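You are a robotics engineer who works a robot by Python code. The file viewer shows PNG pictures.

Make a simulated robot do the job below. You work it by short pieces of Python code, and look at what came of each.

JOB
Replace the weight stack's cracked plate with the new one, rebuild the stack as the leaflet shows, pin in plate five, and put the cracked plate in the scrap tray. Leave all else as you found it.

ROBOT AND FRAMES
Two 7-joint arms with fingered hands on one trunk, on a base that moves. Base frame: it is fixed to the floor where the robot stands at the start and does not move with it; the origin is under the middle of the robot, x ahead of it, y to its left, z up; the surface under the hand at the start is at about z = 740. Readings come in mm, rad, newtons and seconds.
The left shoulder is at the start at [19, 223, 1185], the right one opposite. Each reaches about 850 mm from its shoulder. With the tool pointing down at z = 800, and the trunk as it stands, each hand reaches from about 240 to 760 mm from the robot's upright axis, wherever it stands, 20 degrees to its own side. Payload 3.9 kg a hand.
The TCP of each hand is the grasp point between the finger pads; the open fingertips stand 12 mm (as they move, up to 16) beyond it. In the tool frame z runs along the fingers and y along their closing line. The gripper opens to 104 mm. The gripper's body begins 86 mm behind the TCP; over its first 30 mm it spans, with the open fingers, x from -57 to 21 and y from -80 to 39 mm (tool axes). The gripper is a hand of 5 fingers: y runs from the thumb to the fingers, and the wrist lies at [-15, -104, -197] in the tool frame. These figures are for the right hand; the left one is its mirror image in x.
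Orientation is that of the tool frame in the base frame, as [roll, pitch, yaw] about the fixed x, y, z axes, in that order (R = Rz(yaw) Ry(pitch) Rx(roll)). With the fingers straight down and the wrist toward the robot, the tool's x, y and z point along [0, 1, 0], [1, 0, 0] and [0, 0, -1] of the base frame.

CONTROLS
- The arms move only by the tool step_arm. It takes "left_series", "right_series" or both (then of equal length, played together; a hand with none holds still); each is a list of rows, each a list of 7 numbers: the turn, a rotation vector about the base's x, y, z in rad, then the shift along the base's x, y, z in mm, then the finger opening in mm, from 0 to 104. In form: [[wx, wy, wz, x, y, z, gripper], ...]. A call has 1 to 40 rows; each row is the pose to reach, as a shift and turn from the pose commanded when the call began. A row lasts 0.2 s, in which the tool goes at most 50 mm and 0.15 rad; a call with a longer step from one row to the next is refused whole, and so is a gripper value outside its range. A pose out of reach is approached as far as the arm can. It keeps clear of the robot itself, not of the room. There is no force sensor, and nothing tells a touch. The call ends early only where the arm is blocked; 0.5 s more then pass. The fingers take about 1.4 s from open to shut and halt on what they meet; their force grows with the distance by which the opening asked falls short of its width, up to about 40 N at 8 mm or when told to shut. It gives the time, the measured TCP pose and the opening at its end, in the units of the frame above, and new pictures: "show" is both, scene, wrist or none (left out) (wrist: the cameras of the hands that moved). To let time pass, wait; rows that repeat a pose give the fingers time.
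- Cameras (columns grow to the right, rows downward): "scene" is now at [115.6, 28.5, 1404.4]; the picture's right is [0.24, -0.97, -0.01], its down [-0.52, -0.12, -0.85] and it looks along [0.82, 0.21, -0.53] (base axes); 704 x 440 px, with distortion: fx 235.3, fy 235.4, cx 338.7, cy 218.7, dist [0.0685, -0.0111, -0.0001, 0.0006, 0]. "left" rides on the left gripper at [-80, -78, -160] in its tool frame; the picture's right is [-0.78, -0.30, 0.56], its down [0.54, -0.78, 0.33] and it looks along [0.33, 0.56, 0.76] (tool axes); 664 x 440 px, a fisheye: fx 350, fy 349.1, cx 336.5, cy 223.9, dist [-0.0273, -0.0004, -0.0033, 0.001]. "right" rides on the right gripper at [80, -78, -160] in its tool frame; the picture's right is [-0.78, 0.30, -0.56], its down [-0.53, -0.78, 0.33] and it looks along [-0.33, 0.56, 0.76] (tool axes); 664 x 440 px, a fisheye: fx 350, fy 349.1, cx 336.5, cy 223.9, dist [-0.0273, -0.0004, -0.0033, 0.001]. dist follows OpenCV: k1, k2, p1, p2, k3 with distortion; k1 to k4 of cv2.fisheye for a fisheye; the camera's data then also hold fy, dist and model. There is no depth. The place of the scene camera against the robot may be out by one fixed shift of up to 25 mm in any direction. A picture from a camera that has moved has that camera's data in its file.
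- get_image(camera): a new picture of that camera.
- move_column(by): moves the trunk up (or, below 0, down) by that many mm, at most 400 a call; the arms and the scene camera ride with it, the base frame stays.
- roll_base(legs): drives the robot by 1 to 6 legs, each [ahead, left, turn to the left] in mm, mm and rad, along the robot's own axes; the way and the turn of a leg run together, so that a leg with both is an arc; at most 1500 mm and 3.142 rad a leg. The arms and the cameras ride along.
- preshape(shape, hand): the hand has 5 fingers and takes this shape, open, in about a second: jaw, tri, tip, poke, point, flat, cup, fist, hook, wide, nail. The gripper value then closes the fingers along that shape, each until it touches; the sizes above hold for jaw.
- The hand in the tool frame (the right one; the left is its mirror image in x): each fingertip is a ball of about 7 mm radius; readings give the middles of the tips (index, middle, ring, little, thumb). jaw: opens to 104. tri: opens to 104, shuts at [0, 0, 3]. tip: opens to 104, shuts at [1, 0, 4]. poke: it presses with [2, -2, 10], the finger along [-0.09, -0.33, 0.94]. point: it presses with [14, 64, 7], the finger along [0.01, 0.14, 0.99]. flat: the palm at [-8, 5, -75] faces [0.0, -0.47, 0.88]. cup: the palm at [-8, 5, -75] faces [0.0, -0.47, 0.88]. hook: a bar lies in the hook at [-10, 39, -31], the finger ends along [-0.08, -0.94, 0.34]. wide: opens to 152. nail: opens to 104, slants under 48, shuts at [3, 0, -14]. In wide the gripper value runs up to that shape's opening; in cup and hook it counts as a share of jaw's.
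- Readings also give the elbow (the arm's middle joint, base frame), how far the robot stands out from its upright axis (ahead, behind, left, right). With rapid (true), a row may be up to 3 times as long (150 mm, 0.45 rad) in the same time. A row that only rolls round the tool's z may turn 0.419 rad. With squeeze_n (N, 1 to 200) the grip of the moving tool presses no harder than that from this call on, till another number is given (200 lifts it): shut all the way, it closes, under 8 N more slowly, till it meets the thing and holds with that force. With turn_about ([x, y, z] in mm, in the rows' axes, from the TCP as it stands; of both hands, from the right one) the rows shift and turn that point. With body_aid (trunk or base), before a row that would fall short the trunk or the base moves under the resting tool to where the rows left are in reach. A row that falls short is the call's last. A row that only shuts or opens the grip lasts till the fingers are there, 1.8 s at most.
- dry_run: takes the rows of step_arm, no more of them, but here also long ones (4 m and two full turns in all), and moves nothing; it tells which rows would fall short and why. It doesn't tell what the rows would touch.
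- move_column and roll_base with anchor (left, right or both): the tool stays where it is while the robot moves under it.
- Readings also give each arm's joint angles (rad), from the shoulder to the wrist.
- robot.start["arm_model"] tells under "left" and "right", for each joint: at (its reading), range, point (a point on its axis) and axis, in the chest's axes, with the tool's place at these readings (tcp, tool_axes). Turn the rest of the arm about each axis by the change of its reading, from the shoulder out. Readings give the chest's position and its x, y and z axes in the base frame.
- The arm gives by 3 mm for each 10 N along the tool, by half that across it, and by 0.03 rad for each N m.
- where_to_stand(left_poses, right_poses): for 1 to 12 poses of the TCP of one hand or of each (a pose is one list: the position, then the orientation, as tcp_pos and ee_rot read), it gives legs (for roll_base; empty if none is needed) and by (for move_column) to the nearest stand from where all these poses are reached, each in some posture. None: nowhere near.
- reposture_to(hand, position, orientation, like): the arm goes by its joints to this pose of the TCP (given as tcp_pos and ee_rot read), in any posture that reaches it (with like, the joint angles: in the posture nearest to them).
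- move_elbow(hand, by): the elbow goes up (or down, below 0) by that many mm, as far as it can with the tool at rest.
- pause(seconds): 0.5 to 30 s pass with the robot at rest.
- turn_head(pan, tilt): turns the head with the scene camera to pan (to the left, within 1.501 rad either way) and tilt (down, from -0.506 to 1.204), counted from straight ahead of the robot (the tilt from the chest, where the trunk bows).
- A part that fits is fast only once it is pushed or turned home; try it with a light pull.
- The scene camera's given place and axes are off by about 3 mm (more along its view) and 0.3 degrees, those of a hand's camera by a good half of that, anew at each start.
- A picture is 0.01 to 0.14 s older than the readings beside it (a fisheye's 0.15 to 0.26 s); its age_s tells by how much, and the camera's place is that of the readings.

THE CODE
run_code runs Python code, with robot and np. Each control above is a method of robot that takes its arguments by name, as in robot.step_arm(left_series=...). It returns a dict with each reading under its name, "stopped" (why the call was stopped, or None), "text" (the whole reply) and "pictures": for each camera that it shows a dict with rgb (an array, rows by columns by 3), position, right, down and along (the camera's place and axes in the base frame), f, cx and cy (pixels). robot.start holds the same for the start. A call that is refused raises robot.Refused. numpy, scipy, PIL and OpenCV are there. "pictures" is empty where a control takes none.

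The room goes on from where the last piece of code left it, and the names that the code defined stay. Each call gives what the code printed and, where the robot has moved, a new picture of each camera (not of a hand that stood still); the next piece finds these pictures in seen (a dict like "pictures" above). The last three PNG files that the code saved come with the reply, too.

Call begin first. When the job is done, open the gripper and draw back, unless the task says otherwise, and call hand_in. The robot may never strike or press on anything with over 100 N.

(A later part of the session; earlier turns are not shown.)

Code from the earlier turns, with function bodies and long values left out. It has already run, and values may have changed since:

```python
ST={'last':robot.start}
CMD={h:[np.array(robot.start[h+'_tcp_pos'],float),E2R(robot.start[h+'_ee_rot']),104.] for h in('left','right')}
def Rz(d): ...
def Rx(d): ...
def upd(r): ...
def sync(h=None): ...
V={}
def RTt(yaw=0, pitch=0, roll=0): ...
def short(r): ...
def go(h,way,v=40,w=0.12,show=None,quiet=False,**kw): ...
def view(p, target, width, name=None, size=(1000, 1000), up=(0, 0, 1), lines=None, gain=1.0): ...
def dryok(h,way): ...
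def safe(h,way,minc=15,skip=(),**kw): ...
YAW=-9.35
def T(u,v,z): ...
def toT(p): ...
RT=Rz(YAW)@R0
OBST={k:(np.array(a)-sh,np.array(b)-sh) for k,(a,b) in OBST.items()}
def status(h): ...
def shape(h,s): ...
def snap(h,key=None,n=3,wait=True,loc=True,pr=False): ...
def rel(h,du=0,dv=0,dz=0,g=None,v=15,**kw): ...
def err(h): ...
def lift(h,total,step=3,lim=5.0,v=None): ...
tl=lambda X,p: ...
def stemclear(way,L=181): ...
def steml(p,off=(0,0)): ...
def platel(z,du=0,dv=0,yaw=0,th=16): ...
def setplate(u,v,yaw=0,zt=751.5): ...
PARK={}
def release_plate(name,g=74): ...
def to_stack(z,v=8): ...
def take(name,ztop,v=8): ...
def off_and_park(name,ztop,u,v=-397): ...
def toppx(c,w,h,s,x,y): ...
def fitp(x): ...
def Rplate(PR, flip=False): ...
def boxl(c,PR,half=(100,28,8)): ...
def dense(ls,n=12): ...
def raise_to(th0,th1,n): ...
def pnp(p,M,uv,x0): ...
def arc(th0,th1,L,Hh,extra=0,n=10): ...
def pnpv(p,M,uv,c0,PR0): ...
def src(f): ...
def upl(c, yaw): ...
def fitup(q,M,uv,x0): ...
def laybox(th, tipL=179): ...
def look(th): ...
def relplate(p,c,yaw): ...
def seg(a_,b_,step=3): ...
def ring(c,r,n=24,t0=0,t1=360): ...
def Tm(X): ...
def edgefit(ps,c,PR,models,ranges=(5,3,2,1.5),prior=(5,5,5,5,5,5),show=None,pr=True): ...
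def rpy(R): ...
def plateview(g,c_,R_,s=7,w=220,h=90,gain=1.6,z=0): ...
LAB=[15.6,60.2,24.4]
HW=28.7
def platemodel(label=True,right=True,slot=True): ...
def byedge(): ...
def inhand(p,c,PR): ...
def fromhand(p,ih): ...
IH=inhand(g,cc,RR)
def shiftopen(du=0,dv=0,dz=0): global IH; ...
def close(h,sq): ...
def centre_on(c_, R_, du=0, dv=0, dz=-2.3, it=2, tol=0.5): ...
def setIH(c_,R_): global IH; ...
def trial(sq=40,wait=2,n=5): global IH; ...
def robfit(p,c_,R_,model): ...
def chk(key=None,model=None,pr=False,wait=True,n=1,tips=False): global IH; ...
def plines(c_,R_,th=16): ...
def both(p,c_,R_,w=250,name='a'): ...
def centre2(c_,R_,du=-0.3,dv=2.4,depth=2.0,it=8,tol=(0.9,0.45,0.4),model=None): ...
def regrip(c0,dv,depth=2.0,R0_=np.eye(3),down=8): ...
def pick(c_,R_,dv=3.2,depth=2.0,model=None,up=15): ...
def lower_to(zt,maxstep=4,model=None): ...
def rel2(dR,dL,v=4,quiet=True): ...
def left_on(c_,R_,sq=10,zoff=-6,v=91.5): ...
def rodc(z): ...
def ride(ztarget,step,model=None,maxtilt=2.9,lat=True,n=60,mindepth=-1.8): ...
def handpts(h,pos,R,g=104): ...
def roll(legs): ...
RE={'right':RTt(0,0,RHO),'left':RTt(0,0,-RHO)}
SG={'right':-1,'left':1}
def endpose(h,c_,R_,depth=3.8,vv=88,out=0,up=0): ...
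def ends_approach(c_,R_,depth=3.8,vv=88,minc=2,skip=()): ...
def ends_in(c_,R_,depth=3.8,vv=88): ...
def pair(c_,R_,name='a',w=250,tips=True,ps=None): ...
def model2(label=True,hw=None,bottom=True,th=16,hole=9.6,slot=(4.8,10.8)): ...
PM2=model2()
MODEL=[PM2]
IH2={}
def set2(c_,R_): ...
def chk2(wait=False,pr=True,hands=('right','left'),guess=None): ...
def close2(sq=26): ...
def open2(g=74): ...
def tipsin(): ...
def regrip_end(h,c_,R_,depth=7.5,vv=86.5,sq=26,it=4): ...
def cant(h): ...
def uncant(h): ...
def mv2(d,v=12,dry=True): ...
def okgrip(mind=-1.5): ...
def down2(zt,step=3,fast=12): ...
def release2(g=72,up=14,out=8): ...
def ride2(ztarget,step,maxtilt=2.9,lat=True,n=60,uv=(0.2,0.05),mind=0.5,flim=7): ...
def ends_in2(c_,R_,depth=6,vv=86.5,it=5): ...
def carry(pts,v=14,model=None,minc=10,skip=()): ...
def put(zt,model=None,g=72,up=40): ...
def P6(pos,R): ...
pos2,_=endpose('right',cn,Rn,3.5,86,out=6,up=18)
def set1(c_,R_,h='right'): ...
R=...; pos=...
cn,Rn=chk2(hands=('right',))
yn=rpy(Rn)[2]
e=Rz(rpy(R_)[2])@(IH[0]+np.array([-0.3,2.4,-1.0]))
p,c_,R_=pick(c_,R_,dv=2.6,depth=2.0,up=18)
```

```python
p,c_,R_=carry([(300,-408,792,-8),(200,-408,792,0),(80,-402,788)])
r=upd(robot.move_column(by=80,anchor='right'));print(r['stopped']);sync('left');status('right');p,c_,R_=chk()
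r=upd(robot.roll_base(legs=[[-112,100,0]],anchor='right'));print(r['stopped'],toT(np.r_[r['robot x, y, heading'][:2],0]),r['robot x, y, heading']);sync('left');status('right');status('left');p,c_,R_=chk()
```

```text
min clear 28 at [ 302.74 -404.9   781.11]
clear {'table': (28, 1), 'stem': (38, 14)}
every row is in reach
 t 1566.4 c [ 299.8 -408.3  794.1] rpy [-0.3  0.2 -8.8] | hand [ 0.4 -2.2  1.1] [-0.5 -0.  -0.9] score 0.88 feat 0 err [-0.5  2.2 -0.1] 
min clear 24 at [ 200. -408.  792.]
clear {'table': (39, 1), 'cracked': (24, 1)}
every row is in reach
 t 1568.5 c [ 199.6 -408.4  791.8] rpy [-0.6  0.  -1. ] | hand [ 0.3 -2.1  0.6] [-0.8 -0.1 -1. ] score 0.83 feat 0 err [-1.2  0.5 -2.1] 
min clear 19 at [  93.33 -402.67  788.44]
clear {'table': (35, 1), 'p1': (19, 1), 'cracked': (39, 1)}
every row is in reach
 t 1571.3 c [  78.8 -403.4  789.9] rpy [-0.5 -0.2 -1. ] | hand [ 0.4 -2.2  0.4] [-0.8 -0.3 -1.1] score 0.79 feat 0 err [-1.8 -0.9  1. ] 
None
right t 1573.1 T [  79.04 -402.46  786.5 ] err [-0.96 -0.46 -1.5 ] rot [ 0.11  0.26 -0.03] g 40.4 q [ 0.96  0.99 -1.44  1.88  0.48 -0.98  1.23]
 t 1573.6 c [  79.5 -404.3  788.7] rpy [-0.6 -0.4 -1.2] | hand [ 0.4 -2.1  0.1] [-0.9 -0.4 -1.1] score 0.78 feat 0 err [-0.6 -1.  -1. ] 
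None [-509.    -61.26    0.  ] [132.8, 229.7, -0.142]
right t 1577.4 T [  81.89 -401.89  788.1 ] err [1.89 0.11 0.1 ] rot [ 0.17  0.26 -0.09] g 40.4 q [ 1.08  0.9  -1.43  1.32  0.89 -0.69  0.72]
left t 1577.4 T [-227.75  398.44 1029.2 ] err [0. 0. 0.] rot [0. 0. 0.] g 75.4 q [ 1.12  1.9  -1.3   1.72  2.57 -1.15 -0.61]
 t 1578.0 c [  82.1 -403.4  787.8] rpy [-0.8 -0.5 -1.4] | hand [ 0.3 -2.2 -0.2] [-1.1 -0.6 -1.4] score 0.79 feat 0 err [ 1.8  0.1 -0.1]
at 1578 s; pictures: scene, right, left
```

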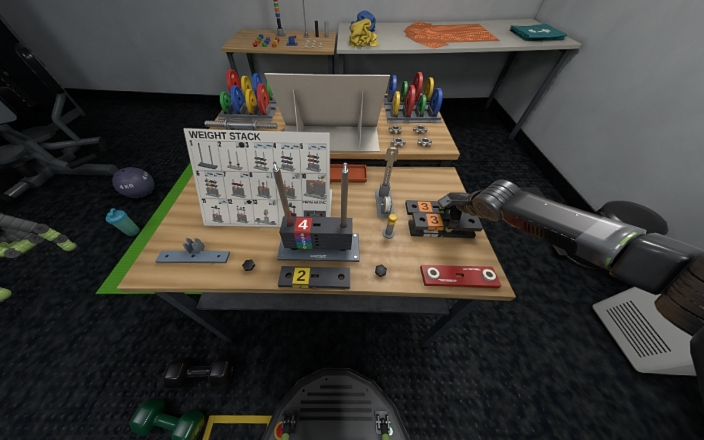

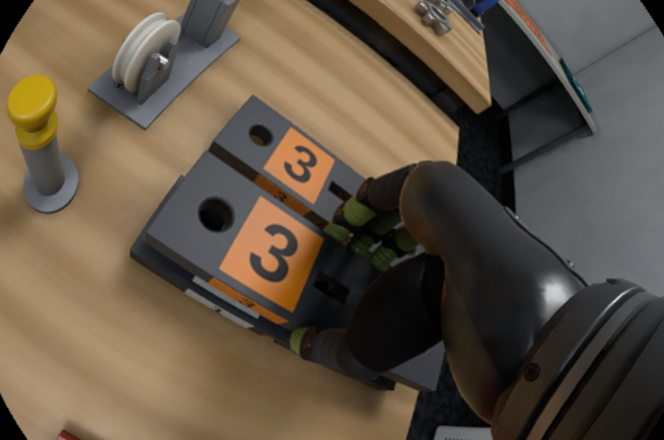

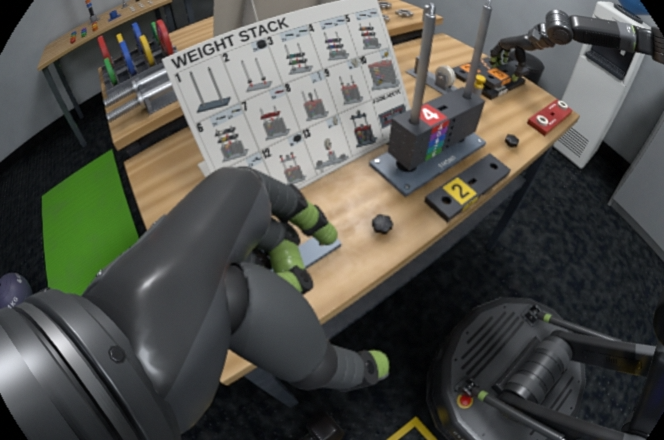

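```python
rel('right',-2.5,4,0,v=3,quiet=True)
c_,R_=put(771.4,up=0.01);setIH(c_,R_)
p,c_,R_=pick(c_,R_,dv=2.6,depth=2.2,up=18)
```

```text
t 1578.7 c [  78.4 -399.5  789.1] rpy [-0.8 -0.3 -1.3] | hand [ 0.3 -2.2 -0. ] [-1.  -0.3 -1.3] score 0.82 feat 0 err [1.4 0.3 0.2] 
 t 1580.3 c [  79.6 -401.3  781.7] rpy [-0.9 -0.1 -1.4] | hand [ 0.2 -2.2 -0.1] [-1.1 -0.2 -1.4] score 0.89 feat 0 err [ 2.6 -1.4 -0.1] 
 t 1581.0 c [  78.7 -400.4  780.1] rpy [-1.2  0.2 -1.2] | hand [ 0.3 -2.3 -0.1] [-1.5  0.2 -1.3] score 0.88 feat 0 err [ 1.8 -0.2  0.9] 
 t 1581.7 c [  79.7 -401.2  775.4] rpy [-1.2  0.7 -1.2] | hand [ 0.1 -2.2  0.2] [-1.4  0.5 -1.2] score 0.80 feat 0 err [ 2.1 -0.9  0.1] 
 t 1582.5 c [  79.1 -401.3  774. ] rpy [-1.   0.1 -1.4] | hand [ 0.2 -2.3  0.3] [-1.2 -0.  -1.4] score 0.75 feat 0 err [ 1.  -0.9  0.6] 
 t 1583.2 c [  77.4 -399.9  774.5] rpy [ 0.6  2.3 -1.1] | hand [-0.9 -2.1  3. ] [ 0.3  2.2 -1. ] score 0.69 feat 0 err [ 2.  -0.8  2.7] 
 t 1583.9 c [  78.6 -400.5  774.3] rpy [ 0.4  2.  -1.1] | hand [-0.8 -2.4  3.2] [ 0.2  2.2 -0.9] score 0.70 feat 0 err [ 2.  -0.7  5.7] 
 t 1587.6 c [  77.4 -401.   772.8] rpy [ 0.7  1.8 -0.9] | hand [-1.4 -2.2  9. ] [ 0.5  1.8 -0.8] score 0.64 feat 0 err [ 3.2 -1.  -1.1] 
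 t 1588.8 c [  77.4 -401.   772.8] rpy [ 0.7  1.8 -0.9] | hand [-1.4 -2.1  9. ] [ 0.5  1.8 -0.8] score 0.63 feat 0 err [ 3.2 -1.1 -1.2] 
 t 1590.6 c [  77.8 -401.   774.4] rpy [ 0.7  2.4 -0.9] | hand [-0.2 -2.4  3.9] [ 0.7  2.3 -0.3] score 0.68 feat 0 err [ 2.4 -1.5 -1.1] 
 t 1592.2 c [  77.2 -400.9  773.7] rpy [ 0.7  2.5 -0.8] | hand [-0.2 -2.7  2.8] [ 0.6  2.4 -0.3] score 0.71 feat 0 err [ 1.6 -0.7  0.6] 
 t 1593.6 c [  77.8 -399.9  775.3] rpy [ 0.6  2.4 -1. ] | hand [-0.2 -2.3  2.1] [ 0.5  2.3 -0.4] score 0.70 feat 0 err [ 2.4 -0.3 -0.9] 
 closed 42.7 1 [ 0.9  -0.16  1.21]
 t 1596.7 c [  77.3 -399.3  774.2] rpy [ 0.5  2.2 -1. ] | hand [ 0.3 -2.5  2.1] [ 0.4  2.1 -0.7] score 0.70 feat 0 err [ 0.9 -0.2  1.2] [[6.3, 34.0, 3.4], [-11.3, 34.1, 4.5], [0.4, -32.8, 3.2]]
Traceback (most recent call last):
  File "code175", line 3, in <module>
    p,c_,R_=pick(c_,R_,dv=2.6,depth=2.2,up=18)
            ~~~~^^^^^^^^^^^^^^^^^^^^^^^^^^^^^^
  File "code139", line 10, in pick
    if abs(rpy(R_)[1])>1.2 or ST['sc']<0.45: raise RuntimeError('pitched')
                                             ^^^^^^^^^^^^^^^^^^^^^^^^^^^^^
RuntimeError: pitched
at 1597 s; pictures: scene, right
```

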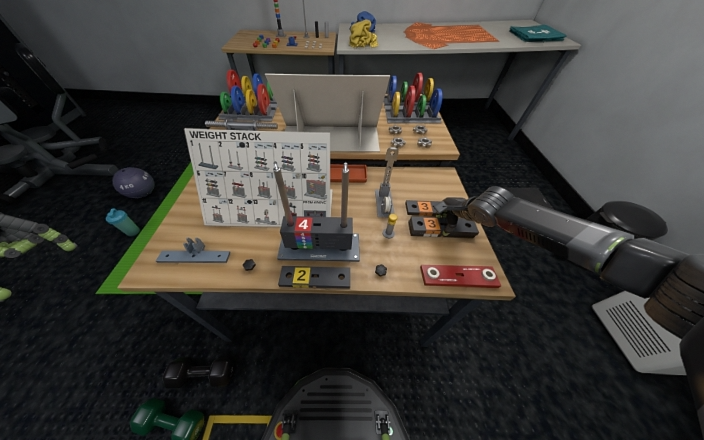

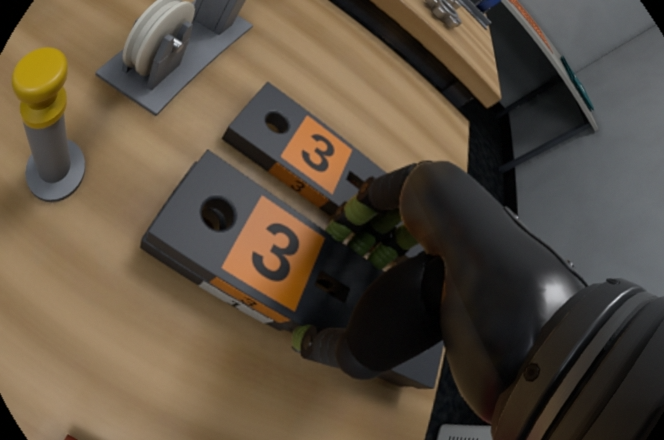

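```python
def innermodel(label=True):
    S=[seg((-HW,98,0),(-HW,20,0)),ring((0,75,0),9.6),seg((-HW,-98,0),(-HW,-62,0),2),seg((-26,-100,0),(4,-100,0),2)]
    S+=[seg((s*4.8,-8,0),(s*4.8,8,0),2) for s in(1,-1)]+[seg((-3,s*10.8,0),(3,s*10.8,0),2) for s in(1,-1)]
    if label:
        a0,a1,b=LAB;S+=[seg((-b+2,a0,0),(b-2,a0,0),2),seg((-b+2,a1,0),(b-2,a1,0),2),seg((-b,a0+2,0),(-b,a1-2,0),2),seg((b,a0+2,0),(b,a1-2,0),2)]
    return np.vstack([s[0] for s in S]),np.vstack([s[1] for s in S]),np.concatenate([[i]*len(s[0]) for i,s in enumerate(S)])
PMI=innermodel()
p=ST['snapright']
for pr_ in ((5,5,5,0.01,0.01,5),(5,5,5,5,5,5)):
    cc,RR=edgefit(p,[78.5,-400,771.3],Rz(-1),PMI,prior=pr_);ih=inhand(p,cc,RR);print(ih[0],rpy(ih[1]));byedge()
view(p,T(*cc),230,gain=1.8,size=(1200,900),lines=plines(cc,RR),name='a');
```

```text
fit n 179 mad 0.23 c [  78.8  -399.74  770.85] rpy [ 0.   -0.   -1.24]
[ 1.76 -2.94 -1.25] [-0.12 -0.09 -0.99]
  by edge [(0, -0.58, 26), (1, -0.31, 22), (2, 0.08, 16), (3, 0.2, 9), (4, -0.68, 8), (5, 0.39, 8), (6, 0.16, 3), (7, -0.12, 3), (8, 0.05, 22), (9, -0.05, 22), (10, -0.49, 20), (11, -0.08, 20)]
 fit n 186 mad 0.31 c [  78.63 -399.71  771.47] rpy [-1.13 -0.26 -1.58]
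[ 1.59 -2.92 -0.63] [-1.25 -0.34 -1.33]
  by edge [(0, -0.33, 26), (1, -0.35, 23), (2, 0.06, 17), (3, -0.18, 14), (4, -0.38, 8), (5, 0.56, 8), (6, 0.46, 3), (7, 0.59, 3), (8, 0.22, 22), (9, -0.23, 22), (10, -0.54, 20), (11, -0.04, 20)]
at 1597 s; pictures: a.png
```

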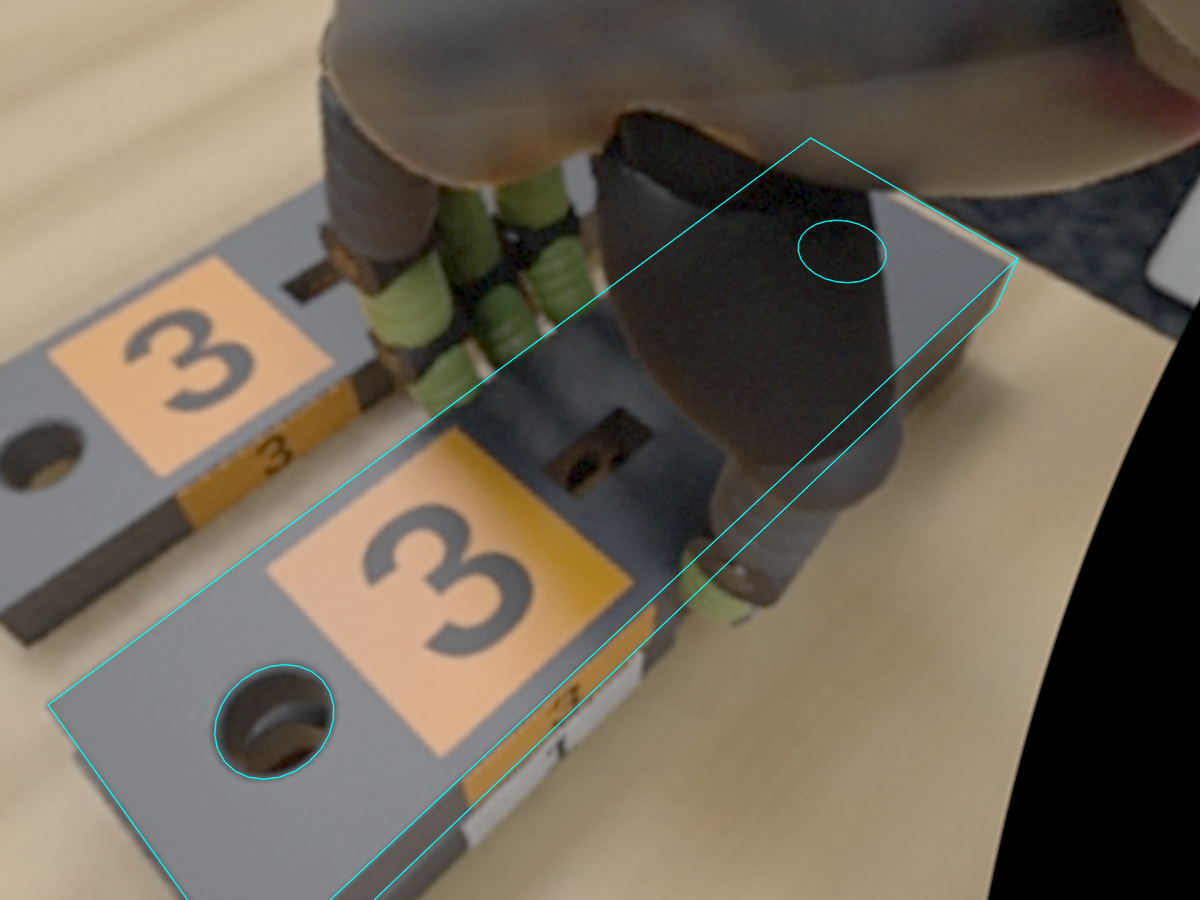

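```python
FLAT=[False]
def robfit(p,c_,R_,model):
    best=None;pri=(5,5,5,0.25,0.25,5) if FLAT[0] else (5,5,5,5,5,5)
    if FLAT[0]: R_=Rz(rpy(R_)[2])
    for dy,dr in ((0,0),(1.3,0),(-1.3,0),(0,2.5),(0,-2.5),(2.6,0),(-2.6,0),(0,5),(0,-5)):
        if FLAT[0] and dr: continue
        cc,RR=edgefit(p,c_,R_@Rz(dy)@Rx(dr),model,pr=False,prior=(5,5,5,0.02,0.02,5) if FLAT[0] else pri);r=np.concatenate(ST['efobs'][1]);sc=(np.abs(r)<0.5).sum()/len(model[0])
        if best is None or sc>best[0]: best=(sc,cc,RR)
        if sc>0.62: break
    return best
cc,RR=edgefit(p,[78.5,-400,771.3],Rz(-1),PMI,prior=(5,5,5,0.01,0.01,5))
view(p,T(*cc),260,gain=1.8,size=(1200,900),lines=plines(cc,RR),name='a')
go('right',[(None,None,72)],quiet=True);FLAT[0]=True;setIH(cc,RR)
c_,R_,ok=centre2(cc,RR,dv=2.6,depth=2.1,model=PMI);print(ok)
```

```text
fit n 179 mad 0.23 c [  78.8  -399.74  770.85] rpy [ 0.   -0.   -1.24]
 t 1599.3 c [  77.2 -400.7  772. ] rpy [-0.6 -0.  -1.5] | hand [ 1.2 -3.3 -0.3] [-0.8 -0.  -0.9] score 0.68 feat 0 err [1.1 0.3 1.1] 
 t 1600.8 c [  78.5 -401.8  771.4] rpy [-0.5 -0.  -1.4] | hand [-0.2 -3.8  1.4] [-0.5 -0.  -0.3] score 0.68 feat 0 err [3.4 0.9 0. ] 
 t 1602.4 c [  78.3 -400.9  772. ] rpy [-0.5 -0.  -1.4] | hand [-0.4 -2.   2.7] [-0.6  0.1 -0.3] score 0.65 feat 0 err [ 3.5 -0.3  0.2] 
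 t 1604.0 c [  78.4 -401.6  771.2] rpy [-0.6 -0.  -1.4] | hand [ 0.8 -2.   1.4] [-0.6 -0.2 -0.3] score 0.65 feat 0 err [1.7 0.1 0.1] 
 t 1605.4 c [  78.2 -401.3  771.9] rpy [-0.5 -0.  -1.3] | hand [ 0.8 -2.6  1.8] [-0.5  0.  -0.3] score 0.68 feat 0 err [ 1.6 -0.2  1.4] 
True
at 1605 s; pictures: scene, right, a.png
```

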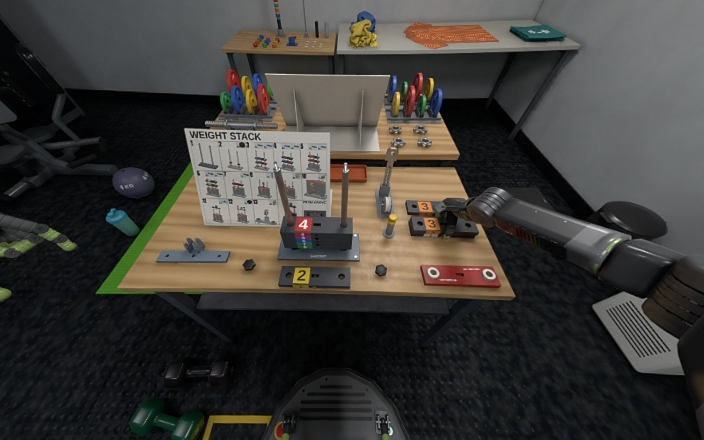

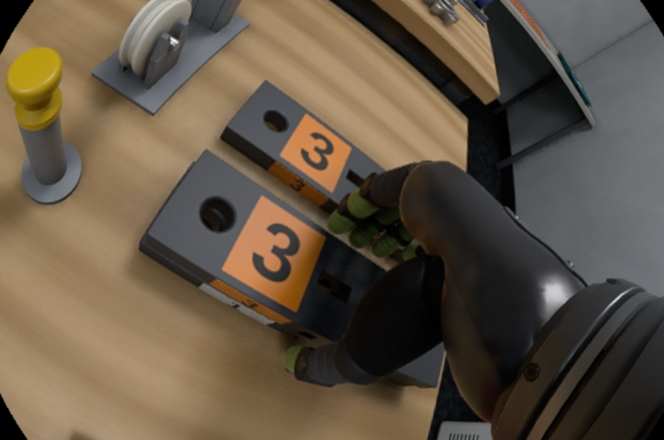

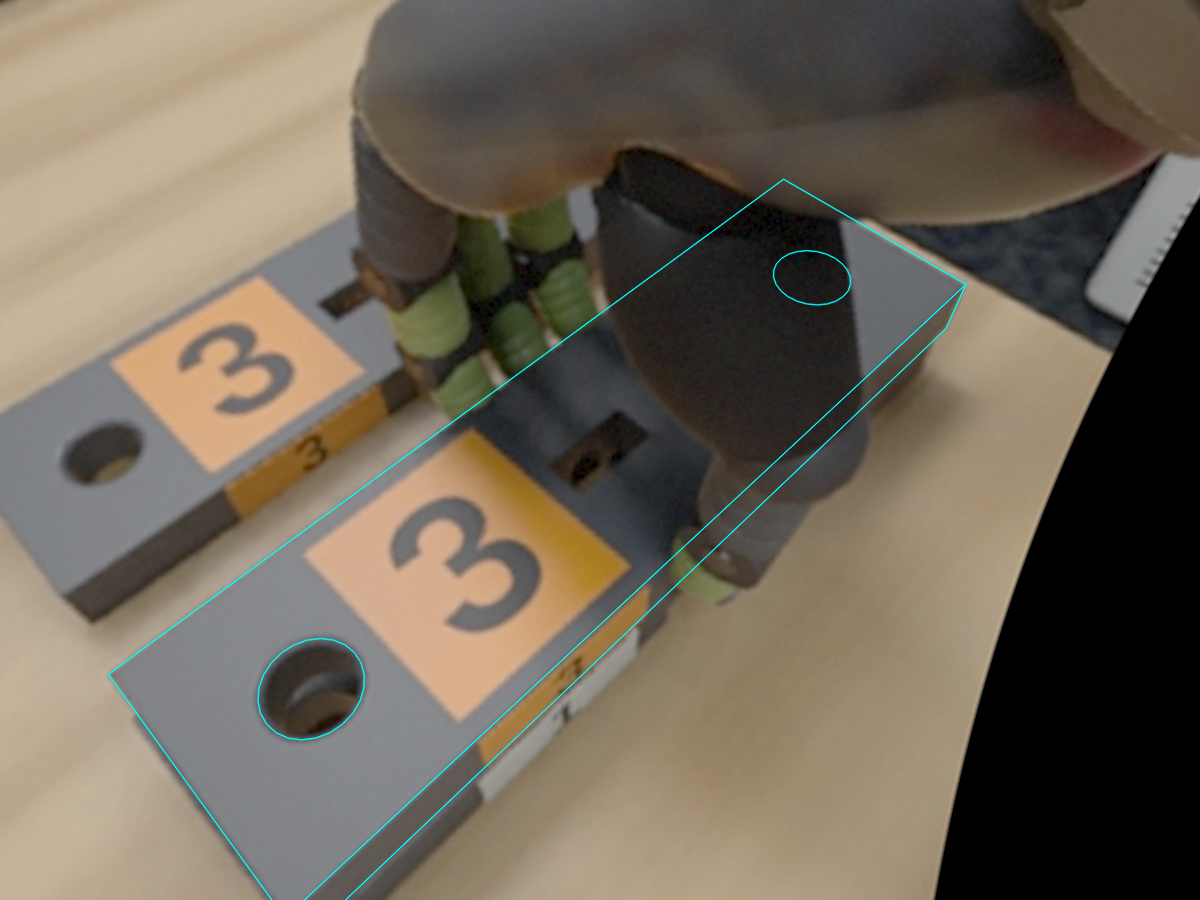

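```python
e0=err('right');close('right',40);p,c_,R_=chk(tips=True,model=PMI);ST['e0right']=e0;FLAT[0]=False
ok=lift('right',18,3,lim=7);p,c_,R_=chk(tips=True)
if ok and abs(rpy(R_)[0])<3.5 and abs(rpy(R_)[1])<3 and IH[0][2]>-0.6:
    t=PARK['p2'][0]
    p,c_,R_=carry([(-10,-398,800,0),(-75,-300,802),(-98,-150,802),(t[0]+1,t[1]+2,800)],v=16)
    view(p,T(*c_),260,gain=1.8,size=(1200,900),lines=plines(c_,R_),name='a')
```

```text
closed 41.9 1 [ 1.37 -0.56  1.31]
 t 1608.3 c [  77.9 -400.   772. ] rpy [-0.4 -0.  -1.3] | hand [ 1.  -2.3  1.9] [-0.7 -0.2 -0.5] score 0.65 feat 0 err [ 1.4 -0.6  1.3] [[7.0, 33.4, 3.7], [-11.1, 34.4, 3.8], [0.6, -33.4, 2.4]]
[[-0.4, -0.3, -2.9], [-1.0, -1.2, -5.6], [-1.3, 0.1, -6.7], [-0.2, -0.8, -1.2], [-0.1, 0.6, -1.4], [0.7, -0.8, -2.0]]
 t 1614.0 c [  78.6 -400.4  788.5] rpy [-0.1  0.1 -2.1] | hand [ 1.1 -1.9  0.5] [-0.2 -0.1 -1.1] score 0.84 feat 0 err [ 2.3 -0.9 -0.7] [[6.8, 34.1, 4.0], [-11.1, 33.4, 3.6], [0.8, -33.0, 3.1]]
min clear 20 at [  62.04 -398.13  788.58]
clear {'table': (36, 1), 'p1': (20, 1)}
every row is in reach
 t 1615.8 c [  -6.5 -402.5  801.5] rpy [-0.3 -0.   0.7] | hand [ 1.2 -2.8  0. ] [-0.5 -0.1  0.7] score 0.73 feat 0 err [ 2.  -2.2  1.3] 
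min clear 25 at [ -66.88 -312.25  801.75]
clear {'table': (49, 1), 'head': (25, 1)}
every row is in reach
 t 1618.2 c [ -74.1 -302.8  804.7] rpy [-0.  -0.2 -3. ] | hand [ 1.6 -1.8 -0.5] [-0.1 -0.4 -3. ] score 0.83 feat 0 err [-1.3  0.3  1.7] 
min clear 26 at [ -77.09 -286.36  802.  ]
clear {'table': (49, 1), 'head': (26, 1)}
every row is in reach
 t 1620.9 c [ -94.5 -154.   803.5] rpy [-0.2 -0.2  0.1] | hand [ 1.4 -3.7 -0.7] [-0.3 -0.4  0.2] score 0.76 feat 0 err [ 1.5 -0.5  1.6] 
min clear 26 at [-100.06 -107.44  801.45]
clear {'table': (48, 1), 'base': (56, 1), 'plates': (26, 9), 'rodR': (43, 9), 'knobR': (48, 2), 'front': (34, 0)}
every row is in reach
 t 1623.6 c [-103.2    1.8  799.6] rpy [-0.7 -1.1 -1.4] | hand [ 1.5 -3.3 -1.3] [-0.7 -1.3 -1.3] score 0.74 feat 0 err [1.2 0.3 0.1]
at 1624 s; pictures: scene, right, a.png
```

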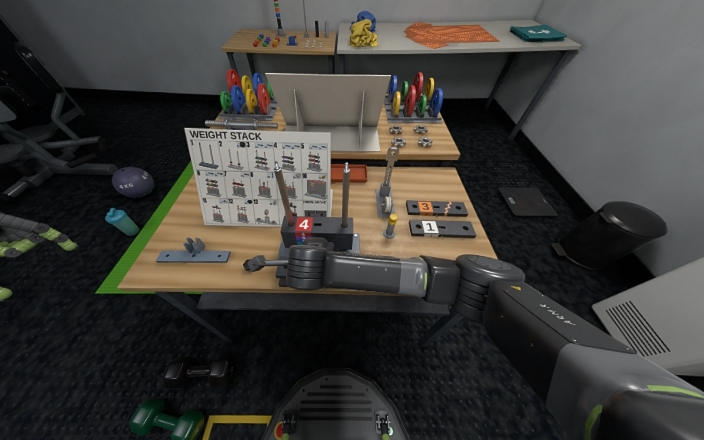

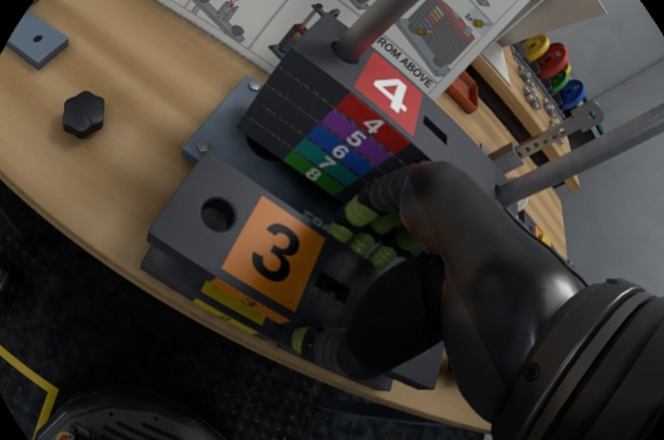

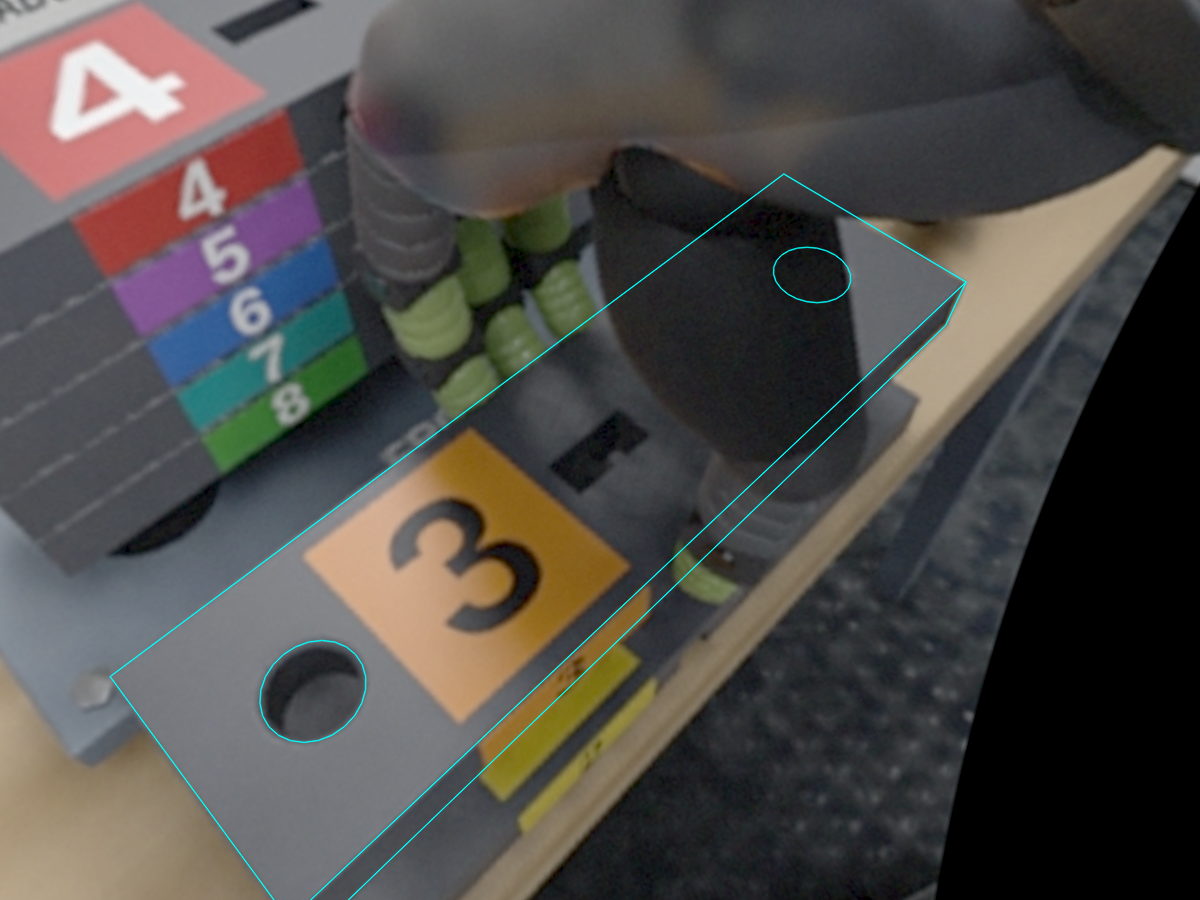

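```python
rel('right',-2.5,2,-17,v=5,quiet=True)
c_,R_=put(771.4,model=PMI,up=45)
OBST['front']=(np.array([-136,-97,739.]),np.array([-77,105,772.]))
safe('right',[(T(-120,-60,850),RT),(T(-115,-120,840),RE['right'])],v=20,quiet=True)
shape('right','tip');go('right',[(None,None,74)],quiet=True)
safe('left',[(T(-150,200,900),RE['left'],74)],v=30,quiet=True)
ends_approach(c_,R_,6,86.5,minc=2);FLAT[0]=True
c_,R_=ends_in2(c_,R_,6);pair(c_,R_);
```

```text
t 1625.1 c [-105.9    5.8  783.7] rpy [ 0.  -0.6 -1.2] | hand [ 1.2 -3.1 -0.8] [-0.1 -0.6 -1.2] score 0.70 feat 0 err [ 1.3  0.2 -0.1] 
 t 1625.6 c [-105.8    5.8  783.7] rpy [ 0.1 -0.6 -1.2] | hand [ 1.2 -3.1 -0.8] [-0.  -0.6 -1.2] score 0.69 feat 0 err [ 1.4  0.2 -0.1] 
 t 1626.5 c [-106.1    6.3  780.9] rpy [ 0.3 -0.3 -1.5] | hand [ 1.1 -2.2 -0.8] [ 0.3 -0.5 -1.4] score 0.71 feat 0 err [1.2 0.  0.4] 
 t 1627.1 c [-105.4    7.2  776.2] rpy [ 0.1 -0.4 -1.7] | hand [ 1.1 -2.3 -1.1] [ 0.1 -0.5 -1.7] score 0.73 feat 0 err [ 3.4 -0.3  0.4] 
 t 1628.0 c [-106.5    6.6  771.9] rpy [ 0.2 -0.4 -1.7] | hand [ 1.  -2.3 -1. ] [ 0.2 -0.5 -1.8] score 0.74 feat 0 err [ 0.9 -0.1  1.1] 
 t 1631.5 c [-106.7    6.   770.2] rpy [ 0.  -0.5 -0.7] | hand [ 0.8 -2.6 -2.9] [ 0.  -0.6 -0.8] score 0.74 feat 0 err [ 1.8 -2.   0. ] 
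min clear 20 at [-110.04   -3.28  822.92]
clear {'plates': (20, 7), 'rodR': (47, 8), 'front': (39, 1)}
every row is in reach
min clear 123 at [-150.  200.  900.]
clear {}
every row is in reach
min clear 6 at [-107.54  -88.48  778.14]
clear {'table': (27, 0), 'base': (21, 0), 'plates': (17, 7), 'rodR': (42, 7), 'knobR': (32, 8), 'front': (6, 0)}
every row is in reach
 fine right feat 23 err [-0.02 -0.58  0.09] rot [-0.08  0.2  -0.09]
min clear 5 at [-105.31  100.51  778.24]
clear {'table': (27, 0), 'base': (20, 0), 'plates': (18, 7), 'rodL': (45, 7), 'knobL': (31, 8), 'front': (5, 4)}
every row is in reach
 fine left feat 68 err [-1.02  1.58  0.81] rot [-0.07 -0.11  0.18]
 fine left feat 68 err [0.24 0.39 0.43] rot [-0.07 -0.1   0.16]
 t 1647.3 c [-106.5    5.8  770.5] rpy [-0.1 -0.4 -0.8] | r [  0.8 -95.2   7.1] s0.70 f23 e[ 0.6 -1.8 -1.1] l [ 0.4 95.   8. ] s0.70 f68 e[-1.5  2.3  1.2]
 t 1648.8 c [-106.3    5.9  770.9] rpy [ 0.  -0.2 -0.7] | r [  2.5 -87.   -4.7] s0.63 f20 e[ 2.7 -0.9  1.1] l [ 1.4 87.2 -4.6] s0.72 f62 e[-0.6  1.3 -0. ]
 t 1650.2 c [-106.5    6.2  770.7] rpy [-0.  -0.3 -0.7] | r [  0.5 -86.3  -6.3] s0.63 f19 e[ 1.9 -0.8  0.2] l [ 0.6 87.1 -6.3] s0.69 f61 e[-0.3  1.9  0.1]
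at 1651 s; pictures: scene, right, left, a.png
```

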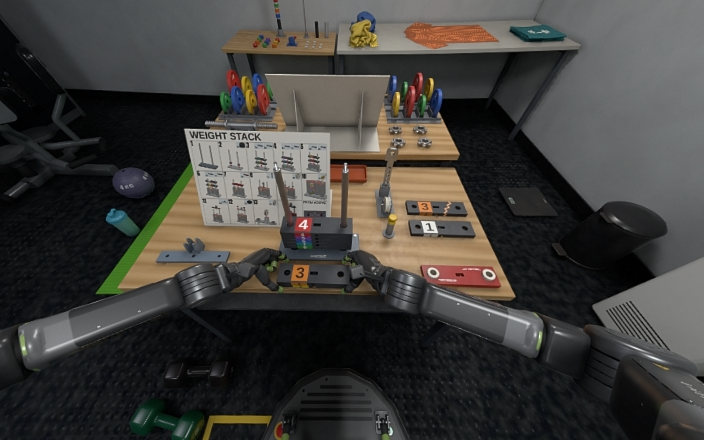

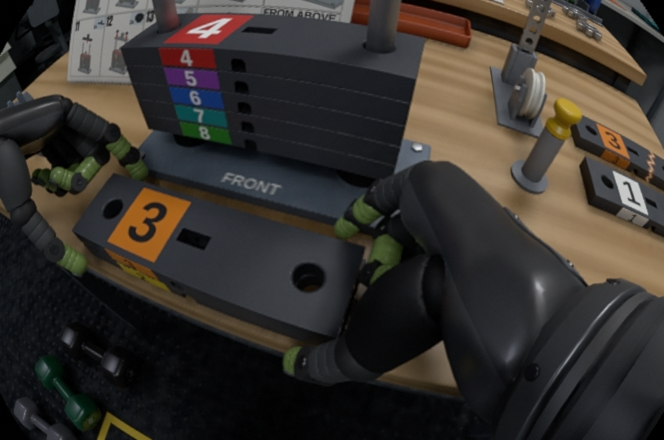

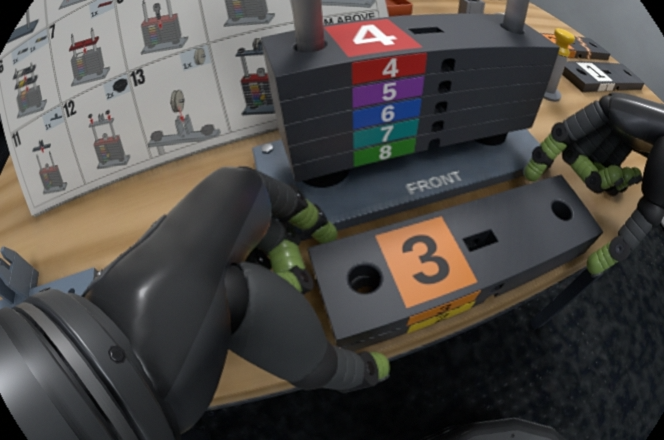

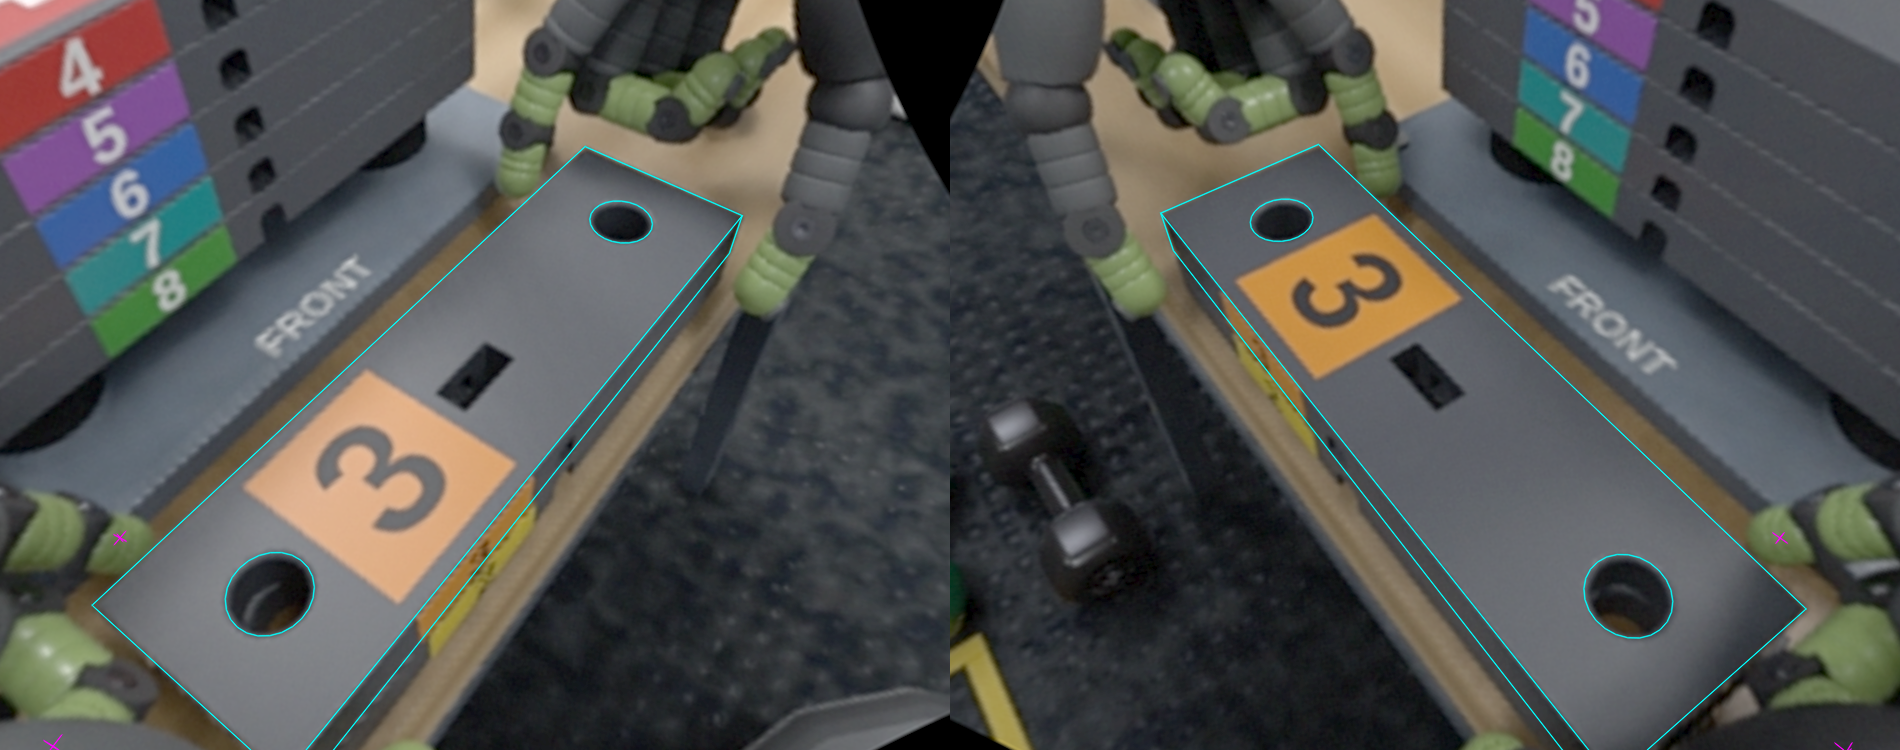

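```python
def dry2(ds):
    a_={h+'_series':[[0.,0.,0.,*map(float,Rz(YAW)@np.array(d,float)),0.] for d in ds] for h in SG}
    tx=robot.dry_run(**a_)['text'].split('\n')[0];print(tx);return tx.startswith('every row')
def yaw2(dyaw,c_):
    # turn both hands about the vertical through the plate's centre
    a_={};Rr=Rz(dyaw);P=T(*c_);n=3
    for h in SG:
        p0=CMD[h][0];a_[h+'_series']=[[0.,0.,float(np.radians(dyaw)*i/n),*map(float,P+Rz(dyaw*i/n)@(p0-P)-p0),float(CMD[h][2])] for i in range(1,n+1)]
    r=upd(robot.step_arm(**a_))
    for h in SG: CMD[h][0]=P+Rr@(CMD[h][0]-P);CMD[h][1]=Rr@CMD[h][1]
    if r['stopped'] or short(r): sync();raise RuntimeError('move ended early')
def level2(c_,R_):
    r_=rpy(R_)[0]
    if abs(r_)>0.8: z=np.radians(r_)*86*0.8;rel2([0,0,z],[0,0,-z],v=2);c_,R_=chk2()
    return c_,R_
def raise_to_studs(c_,R_,ztop=1096):
    z0=c_[2];u0=c_[0];v0=c_[1]
    assert dry2([(0,0,20),(0,0,950-z0),(-75-u0,-v0,ztop+3-z0),(-u0,-v0,ztop-z0),(-u0,-v0,950-z0),(-u0,-v0,868-z0)])
    close2(26);FLAT[0]=False;c_,R_=chk2();tipsin()
    mv2([0,0,10],2.5,dry=False);c_,R_=chk2();okgrip(-1.0);mv2([0,0,10],3,dry=False);c_,R_=chk2();okgrip(-1.0);tipsin()
    if c_[2]-z0<10: raise RuntimeError('not lifted')
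    c_,R_=level2(c_,R_)
    if abs(rpy(R_)[2])>0.5: yaw2(-rpy(R_)[2],c_);c_,R_=chk2()
    mv2([0,0,950-c_[2]],14);c_,R_=chk2();okgrip(-0.5);c_,R_=level2(c_,R_)
    mv2([-75-c_[0],-c_[1],ztop+3-c_[2]],14);c_,R_=chk2();okgrip(-0.5);c_,R_=level2(c_,R_)
    if c_[2]<ztop-4: raise RuntimeError('low')
    mv2([-c_[0],-c_[1],ztop-c_[2]],10);c_,R_=chk2();tipsin();return c_,R_
c_,R_=raise_to_studs(c_,R_);pair(c_,R_);
```

```text
every row is in reach
 closed right 45.2 defl [-0.23  0.77  0.4 ] [[-1.9, 32.2, 4.4], [-1.2, -33.7, 2.4]]
 closed left 46.4 defl [-0.89 -0.15  1.2 ] [[1.8, 34.1, 3.9], [0.6, -32.5, 2.9]]
 t 1654.7 c [-106.6    6.   770.7] rpy [-0.1 -0.4 -1. ] | r [  1.4 -85.1  -7.2] s0.68 f19 e[ 1.7 -0.1  0.6] l [-0.  86.3 -5.3] s0.72 f61 e[-1.1  1.7  1.3]
right 45.2 tool [[-1.9, 32.2, 4.4], [-1.2, -33.7, 2.4]] plate [[33.6, -83.9, -11.6], [-32.3, -85.1, -10.3]]
left 46.4 tool [[1.8, 34.1, 3.9], [0.6, -32.5, 2.9]] plate [[34.1, 85.8, -9.4], [-32.5, 85.2, -8.1]]
 t 1656.3 c [-106.3    6.6  778.8] rpy [-0.5 -0.8 -1.1] | r [  1.4 -85.5  -6.1] s0.74 f23 e[ 1.4  2.2 -0.7] l [ 0.2 85.9 -4.7] s0.72 f64 e[-1.9  1.   1.7]
 t 1657.8 c [-106.6    6.7  789.4] rpy [-0.8 -0.7 -0.9] | r [  1.4 -85.5  -6.2] s0.75 f26 e[1.2 0.4 0.5] l [ 0.2 85.7 -4.5] s0.71 f68 e[-1.2  1.  -0.9]
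right 44.4 tool [[-2.1, 30.7, 4.8], [-0.7, -35.2, 2.6]] plate [[32.1, -84.3, -11.2], [-33.8, -84.9, -8.9]]
left 45.6 tool [[1.8, 34.1, 3.9], [2.2, -31.4, 3.1]] plate [[34.3, 85.4, -9.0], [-31.2, 85.7, -8.2]]
 t 1658.9 c [-106.5    6.2  789.1] rpy [-0.3 -0.8 -0. ] | r [  1.2 -85.2  -5.7] s0.77 f29 e[ 1.6  1.2 -0.9] l [ 0.3 85.6 -4.7] s0.73 f67 e[-1.7  0.  -0.7]
 t 1662.3 c [-106.7    6.3  949.3] rpy [-0.1 -0.8 -0.3] | r [  0.8 -86.2  -4.8] s0.67 f107 e[0.9 0.7 0.2] l [ 0.5 85.8 -4.7] s0.68 f110 e[-0.7 -0.   0.8]
 t 1666.4 c [ -74.2    1.  1099.1] rpy [-0.1 -0.6 -0.2] | r [  0.1 -85.5  -2.4] s0.64 f80 e[1.7 1.  0.2] l [ 0.9 85.2 -5.4] s0.71 f57 e[-1.1  0.2  1.1]
 t 1668.8 c [  -1.8   -0.4 1096.3] rpy [-0.7  0.  -0.6] | r [  1.  -85.8  -5.3] s0.74 f52 e[ 0.3  1.1 -0.7] l [ 0.7 85.8 -5.3] s0.66 f34 e[ 0.1  0.3 -1.4]
right 44.1 tool [[-1.6, 31.9, 4.1], [-0.4, -34.4, 3.0]] plate [[32.9, -84.4, -9.3], [-33.4, -85.0, -8.2]]
left 44.9 tool [[1.8, 34.1, 3.9], [2.2, -31.4, 3.1]] plate [[34.8, 85.1, -9.4], [-30.7, 85.9, -9.3]]
at 1669 s; pictures: scene, right, left, a.png
```

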